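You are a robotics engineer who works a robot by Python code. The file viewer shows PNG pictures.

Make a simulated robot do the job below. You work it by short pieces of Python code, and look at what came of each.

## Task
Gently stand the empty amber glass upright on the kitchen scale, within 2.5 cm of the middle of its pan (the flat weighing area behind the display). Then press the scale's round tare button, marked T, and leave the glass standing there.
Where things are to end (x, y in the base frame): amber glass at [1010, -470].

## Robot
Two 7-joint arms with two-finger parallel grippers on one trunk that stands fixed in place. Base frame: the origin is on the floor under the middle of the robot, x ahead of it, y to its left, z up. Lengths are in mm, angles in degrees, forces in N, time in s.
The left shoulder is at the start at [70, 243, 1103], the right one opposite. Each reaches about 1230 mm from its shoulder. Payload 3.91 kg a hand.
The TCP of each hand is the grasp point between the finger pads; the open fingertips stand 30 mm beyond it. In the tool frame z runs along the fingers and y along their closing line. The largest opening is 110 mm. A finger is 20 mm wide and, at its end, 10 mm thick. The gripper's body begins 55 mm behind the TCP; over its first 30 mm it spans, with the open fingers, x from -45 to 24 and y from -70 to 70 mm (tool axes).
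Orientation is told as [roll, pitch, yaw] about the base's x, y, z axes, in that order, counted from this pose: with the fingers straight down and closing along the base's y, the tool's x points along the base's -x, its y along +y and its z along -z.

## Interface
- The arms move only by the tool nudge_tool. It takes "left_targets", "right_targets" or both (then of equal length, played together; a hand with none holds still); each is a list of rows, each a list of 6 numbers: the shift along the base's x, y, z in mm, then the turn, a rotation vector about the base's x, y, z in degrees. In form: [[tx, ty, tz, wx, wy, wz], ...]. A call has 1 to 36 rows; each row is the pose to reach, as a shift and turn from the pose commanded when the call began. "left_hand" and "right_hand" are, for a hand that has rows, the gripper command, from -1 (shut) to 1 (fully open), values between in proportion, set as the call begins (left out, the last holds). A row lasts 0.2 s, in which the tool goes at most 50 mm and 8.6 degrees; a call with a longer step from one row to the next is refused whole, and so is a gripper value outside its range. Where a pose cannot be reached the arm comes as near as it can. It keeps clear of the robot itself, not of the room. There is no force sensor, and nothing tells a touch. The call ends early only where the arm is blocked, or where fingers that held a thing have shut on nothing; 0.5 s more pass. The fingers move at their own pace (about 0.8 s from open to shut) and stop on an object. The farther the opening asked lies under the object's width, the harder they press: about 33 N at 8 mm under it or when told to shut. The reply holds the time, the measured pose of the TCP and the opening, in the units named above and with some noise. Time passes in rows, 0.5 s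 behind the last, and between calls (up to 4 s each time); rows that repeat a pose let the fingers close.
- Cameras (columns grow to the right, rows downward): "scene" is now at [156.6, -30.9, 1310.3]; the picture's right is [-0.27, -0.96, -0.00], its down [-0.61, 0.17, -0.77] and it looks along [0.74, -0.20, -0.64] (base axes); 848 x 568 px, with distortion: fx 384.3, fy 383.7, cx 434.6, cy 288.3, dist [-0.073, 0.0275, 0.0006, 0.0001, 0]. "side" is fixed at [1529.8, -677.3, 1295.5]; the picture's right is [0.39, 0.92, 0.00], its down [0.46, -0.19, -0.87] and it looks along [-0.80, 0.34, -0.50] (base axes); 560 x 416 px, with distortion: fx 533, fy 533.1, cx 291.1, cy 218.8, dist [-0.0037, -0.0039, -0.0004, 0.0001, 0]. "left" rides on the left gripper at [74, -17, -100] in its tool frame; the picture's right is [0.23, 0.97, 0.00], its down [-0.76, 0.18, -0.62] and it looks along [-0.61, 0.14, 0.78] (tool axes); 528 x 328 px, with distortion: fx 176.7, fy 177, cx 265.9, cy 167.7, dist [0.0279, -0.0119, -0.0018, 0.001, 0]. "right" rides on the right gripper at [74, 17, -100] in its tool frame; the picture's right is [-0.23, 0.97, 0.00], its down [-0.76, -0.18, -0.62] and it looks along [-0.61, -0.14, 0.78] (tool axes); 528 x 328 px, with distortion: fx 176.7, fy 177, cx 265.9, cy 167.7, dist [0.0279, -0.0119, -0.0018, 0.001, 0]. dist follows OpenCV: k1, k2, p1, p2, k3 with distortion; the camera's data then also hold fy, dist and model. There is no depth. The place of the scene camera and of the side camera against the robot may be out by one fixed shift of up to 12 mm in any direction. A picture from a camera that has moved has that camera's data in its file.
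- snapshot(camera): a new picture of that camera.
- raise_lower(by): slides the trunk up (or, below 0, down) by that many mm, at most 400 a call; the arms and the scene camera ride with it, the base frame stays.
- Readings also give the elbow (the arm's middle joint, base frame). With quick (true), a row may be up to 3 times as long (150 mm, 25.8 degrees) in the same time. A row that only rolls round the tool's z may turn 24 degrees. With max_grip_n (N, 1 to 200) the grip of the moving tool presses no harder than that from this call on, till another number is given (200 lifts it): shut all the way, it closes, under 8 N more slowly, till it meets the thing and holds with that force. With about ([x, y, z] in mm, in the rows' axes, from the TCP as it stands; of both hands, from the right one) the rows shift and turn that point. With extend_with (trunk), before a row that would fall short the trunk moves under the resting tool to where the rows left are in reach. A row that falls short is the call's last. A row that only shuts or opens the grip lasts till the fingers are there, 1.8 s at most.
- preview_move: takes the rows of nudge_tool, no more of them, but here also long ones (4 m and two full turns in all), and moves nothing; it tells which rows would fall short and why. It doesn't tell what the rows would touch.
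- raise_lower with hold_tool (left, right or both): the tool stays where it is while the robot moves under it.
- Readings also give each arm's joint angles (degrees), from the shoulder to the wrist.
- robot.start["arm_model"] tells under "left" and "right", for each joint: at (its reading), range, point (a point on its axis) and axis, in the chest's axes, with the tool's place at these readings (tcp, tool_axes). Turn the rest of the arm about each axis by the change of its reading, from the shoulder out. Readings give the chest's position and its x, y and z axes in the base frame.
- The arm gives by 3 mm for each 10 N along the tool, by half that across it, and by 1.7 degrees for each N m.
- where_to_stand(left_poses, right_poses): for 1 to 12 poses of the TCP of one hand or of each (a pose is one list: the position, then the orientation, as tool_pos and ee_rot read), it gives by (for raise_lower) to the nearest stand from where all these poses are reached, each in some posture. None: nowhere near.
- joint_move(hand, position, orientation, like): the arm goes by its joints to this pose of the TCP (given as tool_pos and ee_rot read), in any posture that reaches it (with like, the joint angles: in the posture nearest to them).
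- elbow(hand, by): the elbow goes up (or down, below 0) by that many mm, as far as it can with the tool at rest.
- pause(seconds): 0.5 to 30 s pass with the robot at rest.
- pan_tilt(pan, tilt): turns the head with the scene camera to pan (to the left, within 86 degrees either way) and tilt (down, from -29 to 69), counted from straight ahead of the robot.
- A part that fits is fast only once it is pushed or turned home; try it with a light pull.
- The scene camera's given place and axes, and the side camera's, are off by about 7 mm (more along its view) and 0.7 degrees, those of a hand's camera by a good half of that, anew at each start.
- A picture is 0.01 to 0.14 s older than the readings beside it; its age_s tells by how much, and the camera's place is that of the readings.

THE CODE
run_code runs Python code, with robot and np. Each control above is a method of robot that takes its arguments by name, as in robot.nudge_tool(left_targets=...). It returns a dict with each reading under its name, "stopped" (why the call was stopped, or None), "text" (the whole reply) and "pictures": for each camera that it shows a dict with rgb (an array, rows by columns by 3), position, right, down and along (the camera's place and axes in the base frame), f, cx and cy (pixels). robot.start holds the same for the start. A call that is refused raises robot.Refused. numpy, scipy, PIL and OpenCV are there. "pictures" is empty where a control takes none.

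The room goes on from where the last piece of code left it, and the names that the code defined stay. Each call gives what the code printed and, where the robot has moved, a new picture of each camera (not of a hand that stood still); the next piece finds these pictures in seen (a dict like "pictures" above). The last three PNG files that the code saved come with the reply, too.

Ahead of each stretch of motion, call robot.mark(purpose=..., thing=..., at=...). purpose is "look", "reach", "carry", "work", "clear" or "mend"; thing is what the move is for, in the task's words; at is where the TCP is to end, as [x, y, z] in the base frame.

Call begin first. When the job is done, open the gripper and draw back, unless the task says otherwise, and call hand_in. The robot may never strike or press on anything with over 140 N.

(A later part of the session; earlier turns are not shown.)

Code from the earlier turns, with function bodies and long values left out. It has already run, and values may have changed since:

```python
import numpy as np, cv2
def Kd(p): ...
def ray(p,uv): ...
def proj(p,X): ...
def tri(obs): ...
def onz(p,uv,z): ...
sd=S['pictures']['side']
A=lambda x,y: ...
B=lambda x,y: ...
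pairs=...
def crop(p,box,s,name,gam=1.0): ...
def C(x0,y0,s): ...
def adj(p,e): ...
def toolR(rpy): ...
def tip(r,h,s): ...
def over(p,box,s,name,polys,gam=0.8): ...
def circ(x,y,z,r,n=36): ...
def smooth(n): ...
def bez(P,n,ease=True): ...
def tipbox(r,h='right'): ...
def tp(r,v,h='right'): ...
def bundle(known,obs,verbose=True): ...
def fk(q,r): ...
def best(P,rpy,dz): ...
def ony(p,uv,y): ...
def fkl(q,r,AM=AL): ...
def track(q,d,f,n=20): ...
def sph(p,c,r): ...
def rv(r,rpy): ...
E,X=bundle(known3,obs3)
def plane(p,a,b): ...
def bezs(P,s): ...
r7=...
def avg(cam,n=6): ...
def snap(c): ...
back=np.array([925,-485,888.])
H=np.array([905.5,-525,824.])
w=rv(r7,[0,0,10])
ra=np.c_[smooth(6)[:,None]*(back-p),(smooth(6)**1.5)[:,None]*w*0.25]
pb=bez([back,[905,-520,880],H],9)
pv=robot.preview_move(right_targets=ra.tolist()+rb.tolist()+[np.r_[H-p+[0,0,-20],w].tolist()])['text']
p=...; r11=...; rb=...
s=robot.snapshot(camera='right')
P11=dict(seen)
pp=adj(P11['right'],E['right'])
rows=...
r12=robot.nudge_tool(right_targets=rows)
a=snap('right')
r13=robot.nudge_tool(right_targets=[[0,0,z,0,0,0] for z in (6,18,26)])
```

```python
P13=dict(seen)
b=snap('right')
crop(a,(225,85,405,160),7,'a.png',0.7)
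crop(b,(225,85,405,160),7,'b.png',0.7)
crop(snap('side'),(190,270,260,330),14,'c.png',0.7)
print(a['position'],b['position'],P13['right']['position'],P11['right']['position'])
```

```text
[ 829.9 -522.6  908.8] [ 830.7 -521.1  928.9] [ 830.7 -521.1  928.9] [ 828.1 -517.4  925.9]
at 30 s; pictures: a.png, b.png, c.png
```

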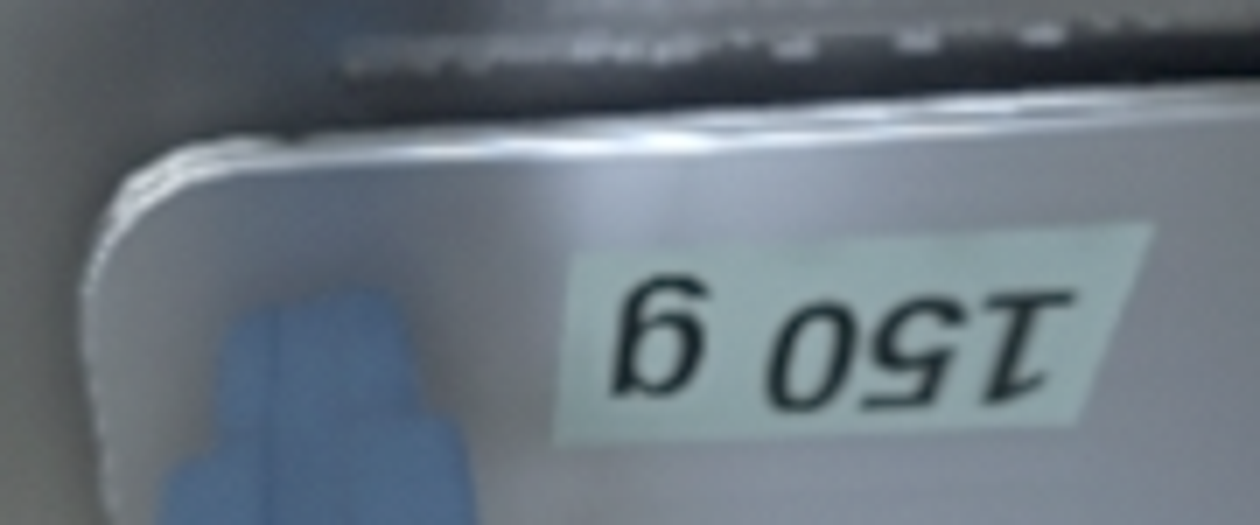

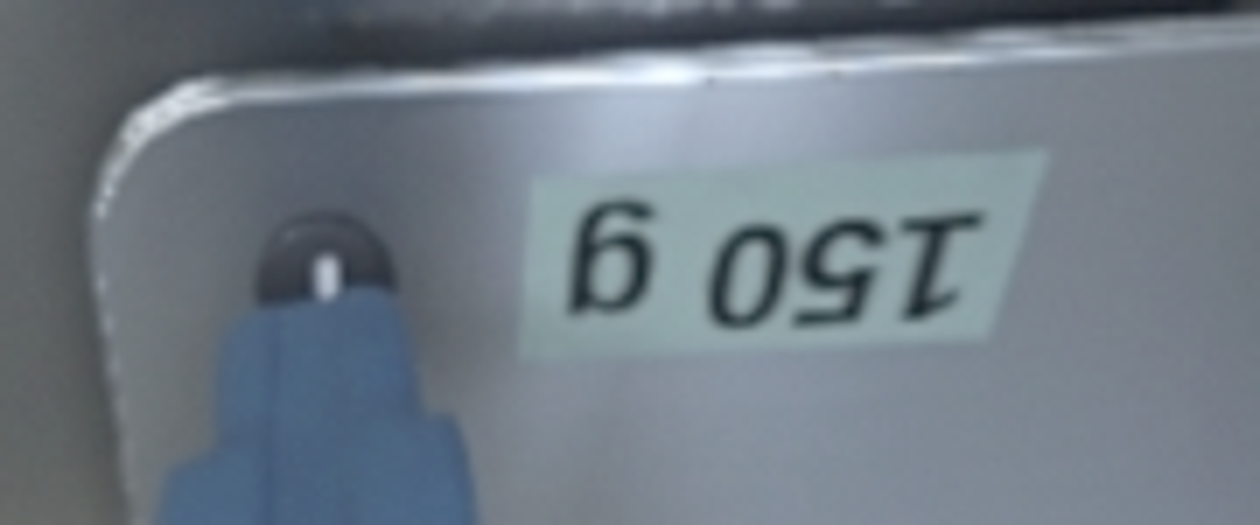

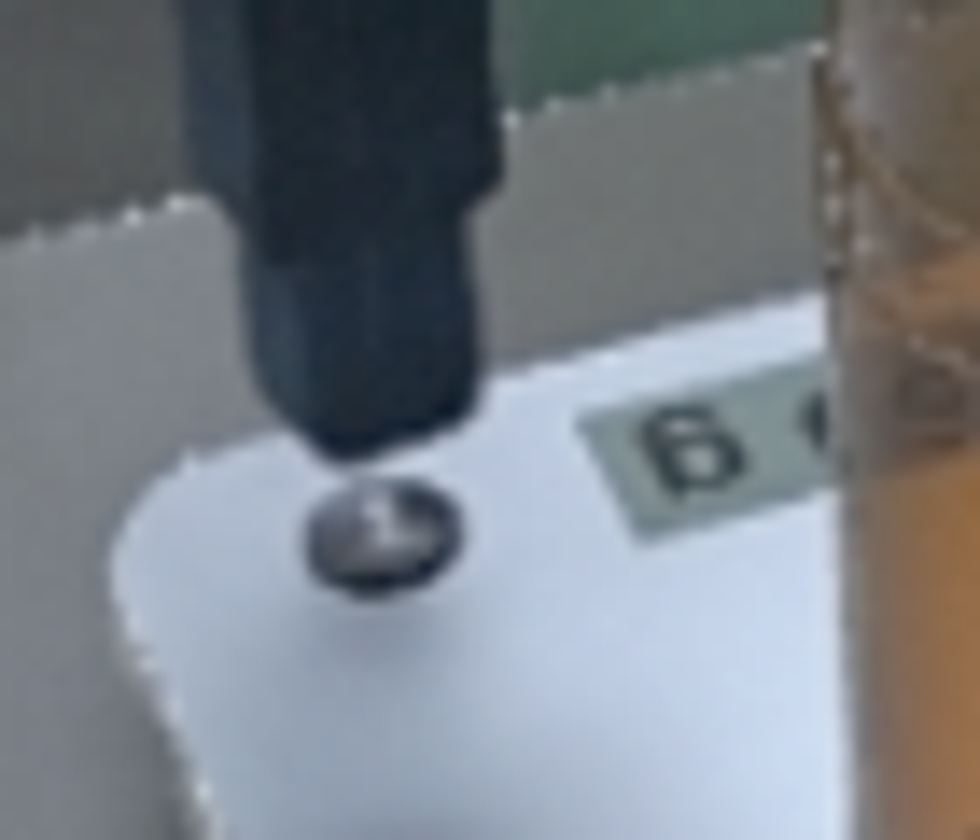

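```python
robot.mark(purpose="work",thing="tare button",at=[905.5,-525.5,806])
r14=robot.nudge_tool(right_targets=[[0,0,z,0,0,0] for z in (-6,-14,-20,-24.5,-28.5,-31.5)]);print(r14['t'],r14['right_tool_pos'],r14['right_ee_rot'],r14['stopped'])
```

```text
31.8 [906.7, -525.3, 808.8] [0.0, -0.1, 10.1] None
at 32 s; pictures: scene, right, side
```

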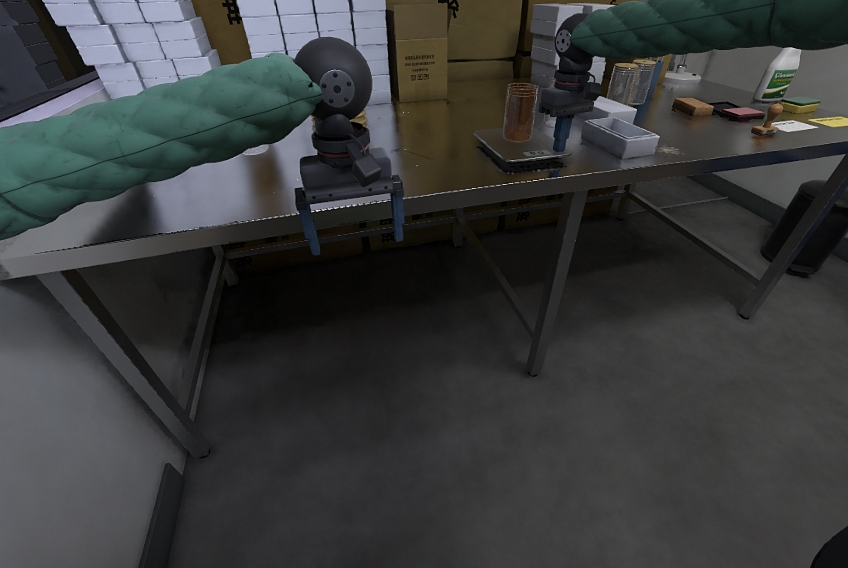

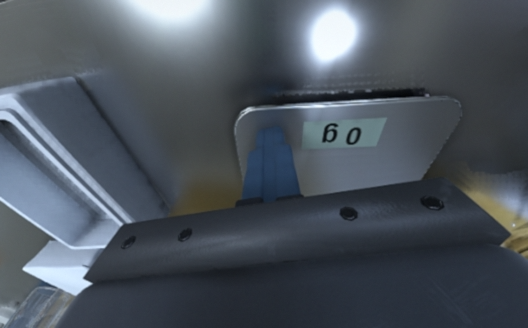

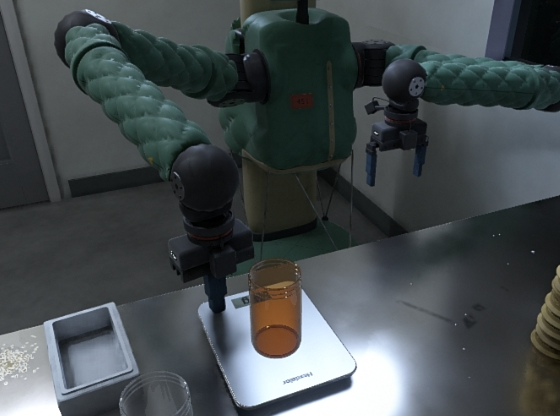

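```python
robot.mark(purpose="clear",thing="tare button",at=[790,-540,950])
up=[[0,0,z,0,0,0] for z in (10,26,40)]
pb=bez([[0,0,0],[-25,-4,70],[-115,-15,110]],7)
rb=np.c_[pb,np.zeros((7,3))]
pv=robot.preview_move(right_targets=up+(rb+[0,0,40,0,0,0]).tolist())['text'];print(pv)
r15=robot.nudge_tool(right_targets=up)
if pv.startswith('every'):
    r16=robot.nudge_tool(right_targets=rb.tolist(),right_hand=1,max_grip_n=200);print(r16['text'])
s1=adj(snap('side'),E['side']);s2=adj(snap('scene'),E['scene'])
g=[circ(1010,-470,894.5,34),circ(1010,-470,780,34)]
over(s1,(190,240,370,416),5,'a.png',g);over(s2,(465,70,585,180),8,'b.png',g,0.6)
```

```text
every row is in reach
t: 34.6
left_tool_pos: [639.3, -40.4, 811.1]
left_ee_rot: [0.1, 0.1, 0.0]
left_finger_gap: 110.0
left_joint angles: [92.8, 26.4, -79.2, 112.7, 96.7, -100.0, 87.1]
left_elbow: [570.0, 448.6, 914.1]
right_tool_pos: [790.3, -542.4, 948.4]
right_ee_rot: [-0.2, 0.1, 10.1]
right_finger_gap: 110.0
right_joint angles: [-37.6, 125.7, 41.0, 85.8, 117.1, -89.5, 8.7]
right_elbow: [300.9, -669.8, 1132.8]
right joints allow a turn about the tool's z of: [180.0, -180.0]
trunk travel left (down, up): [-328.0, 612.0]
chest position: [7.9, -3.0, 883.1]
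chest axes: [[1.0, 0.0002, -0.0093], [-0.0002, 1.0, 0.003], [0.0093, -0.003, 1.0]]
head pan, tilt: [-15.4, 39.1]
at 35 s; pictures: scene, right, side, a.png, b.png
```

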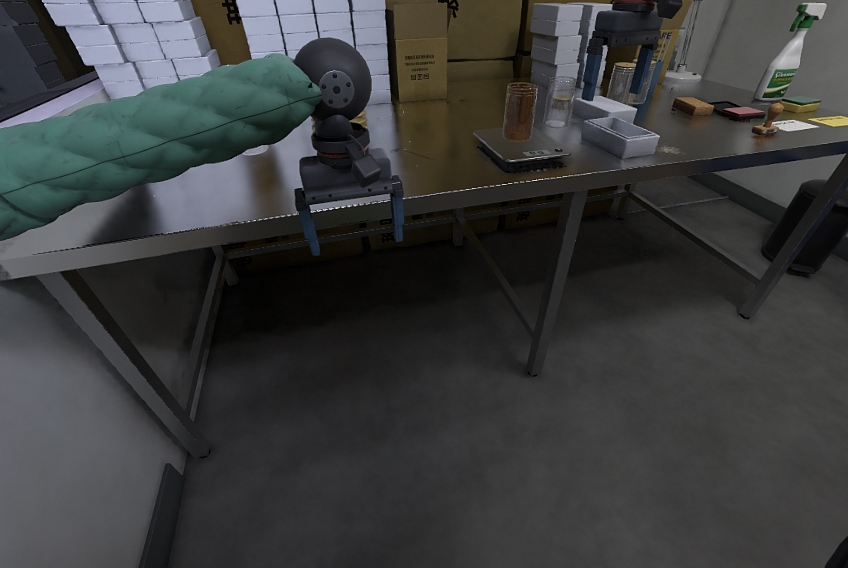

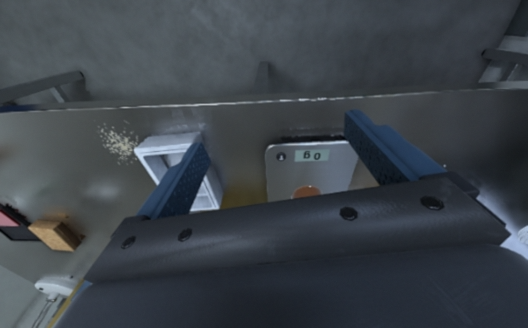

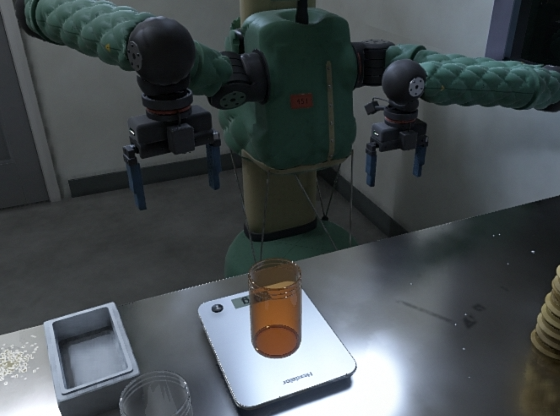

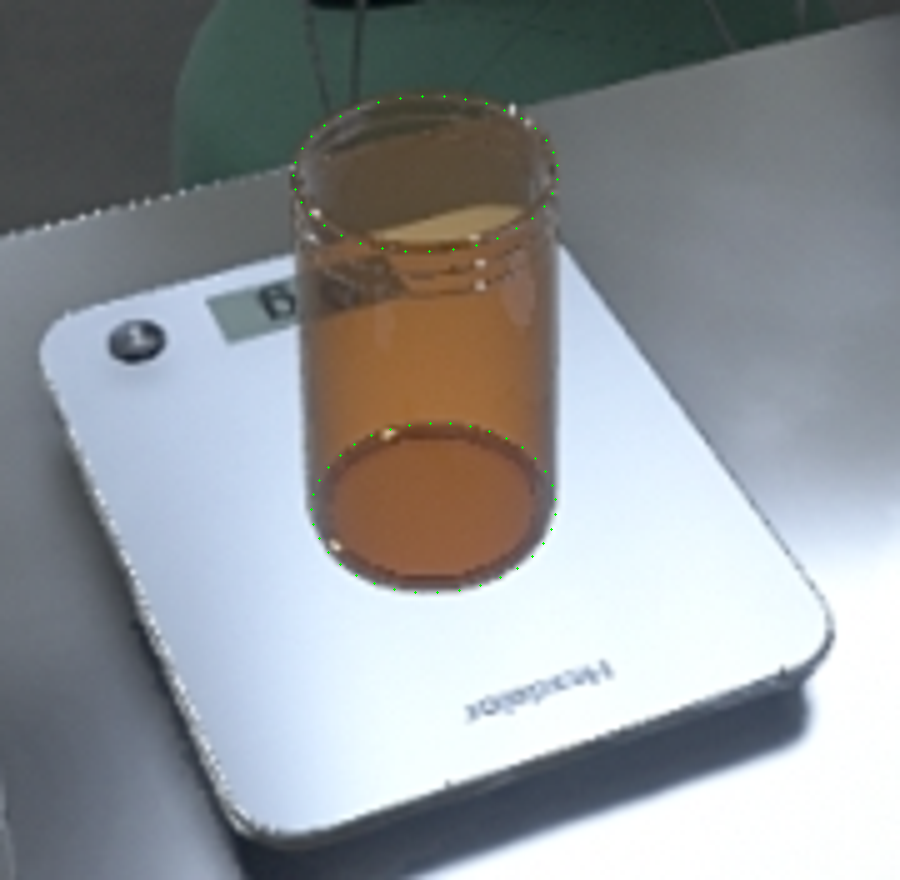

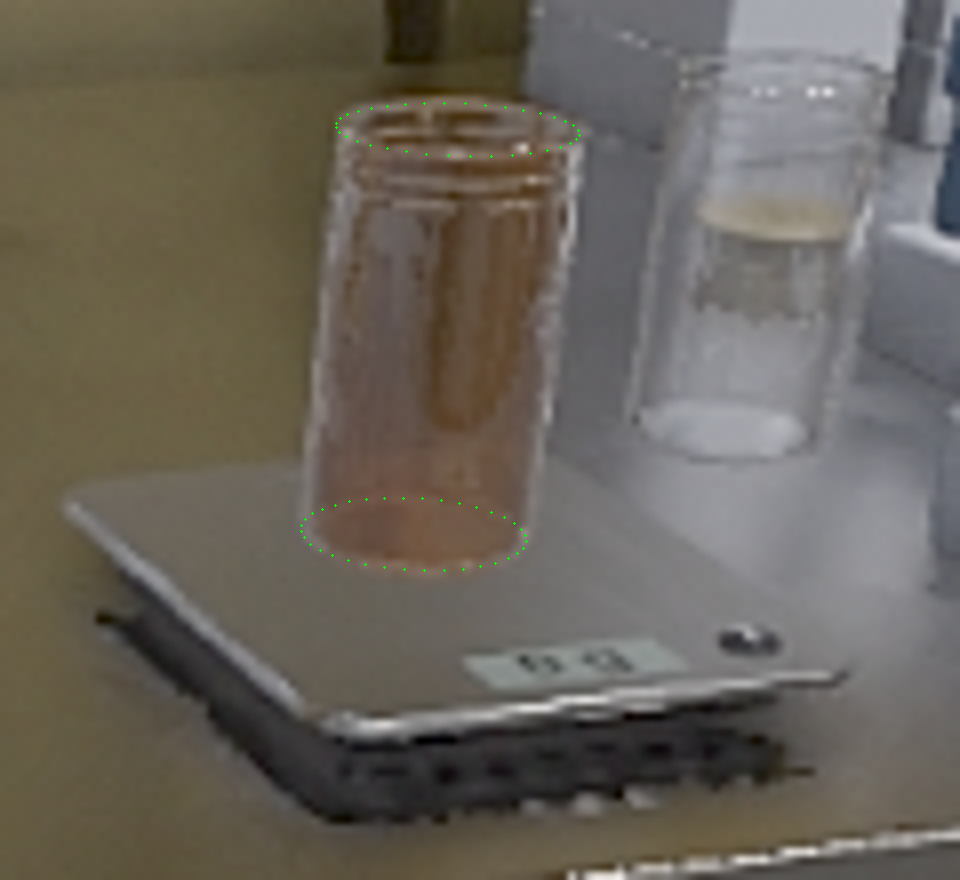

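Request:
hand_in()

```text
Handed in.
```

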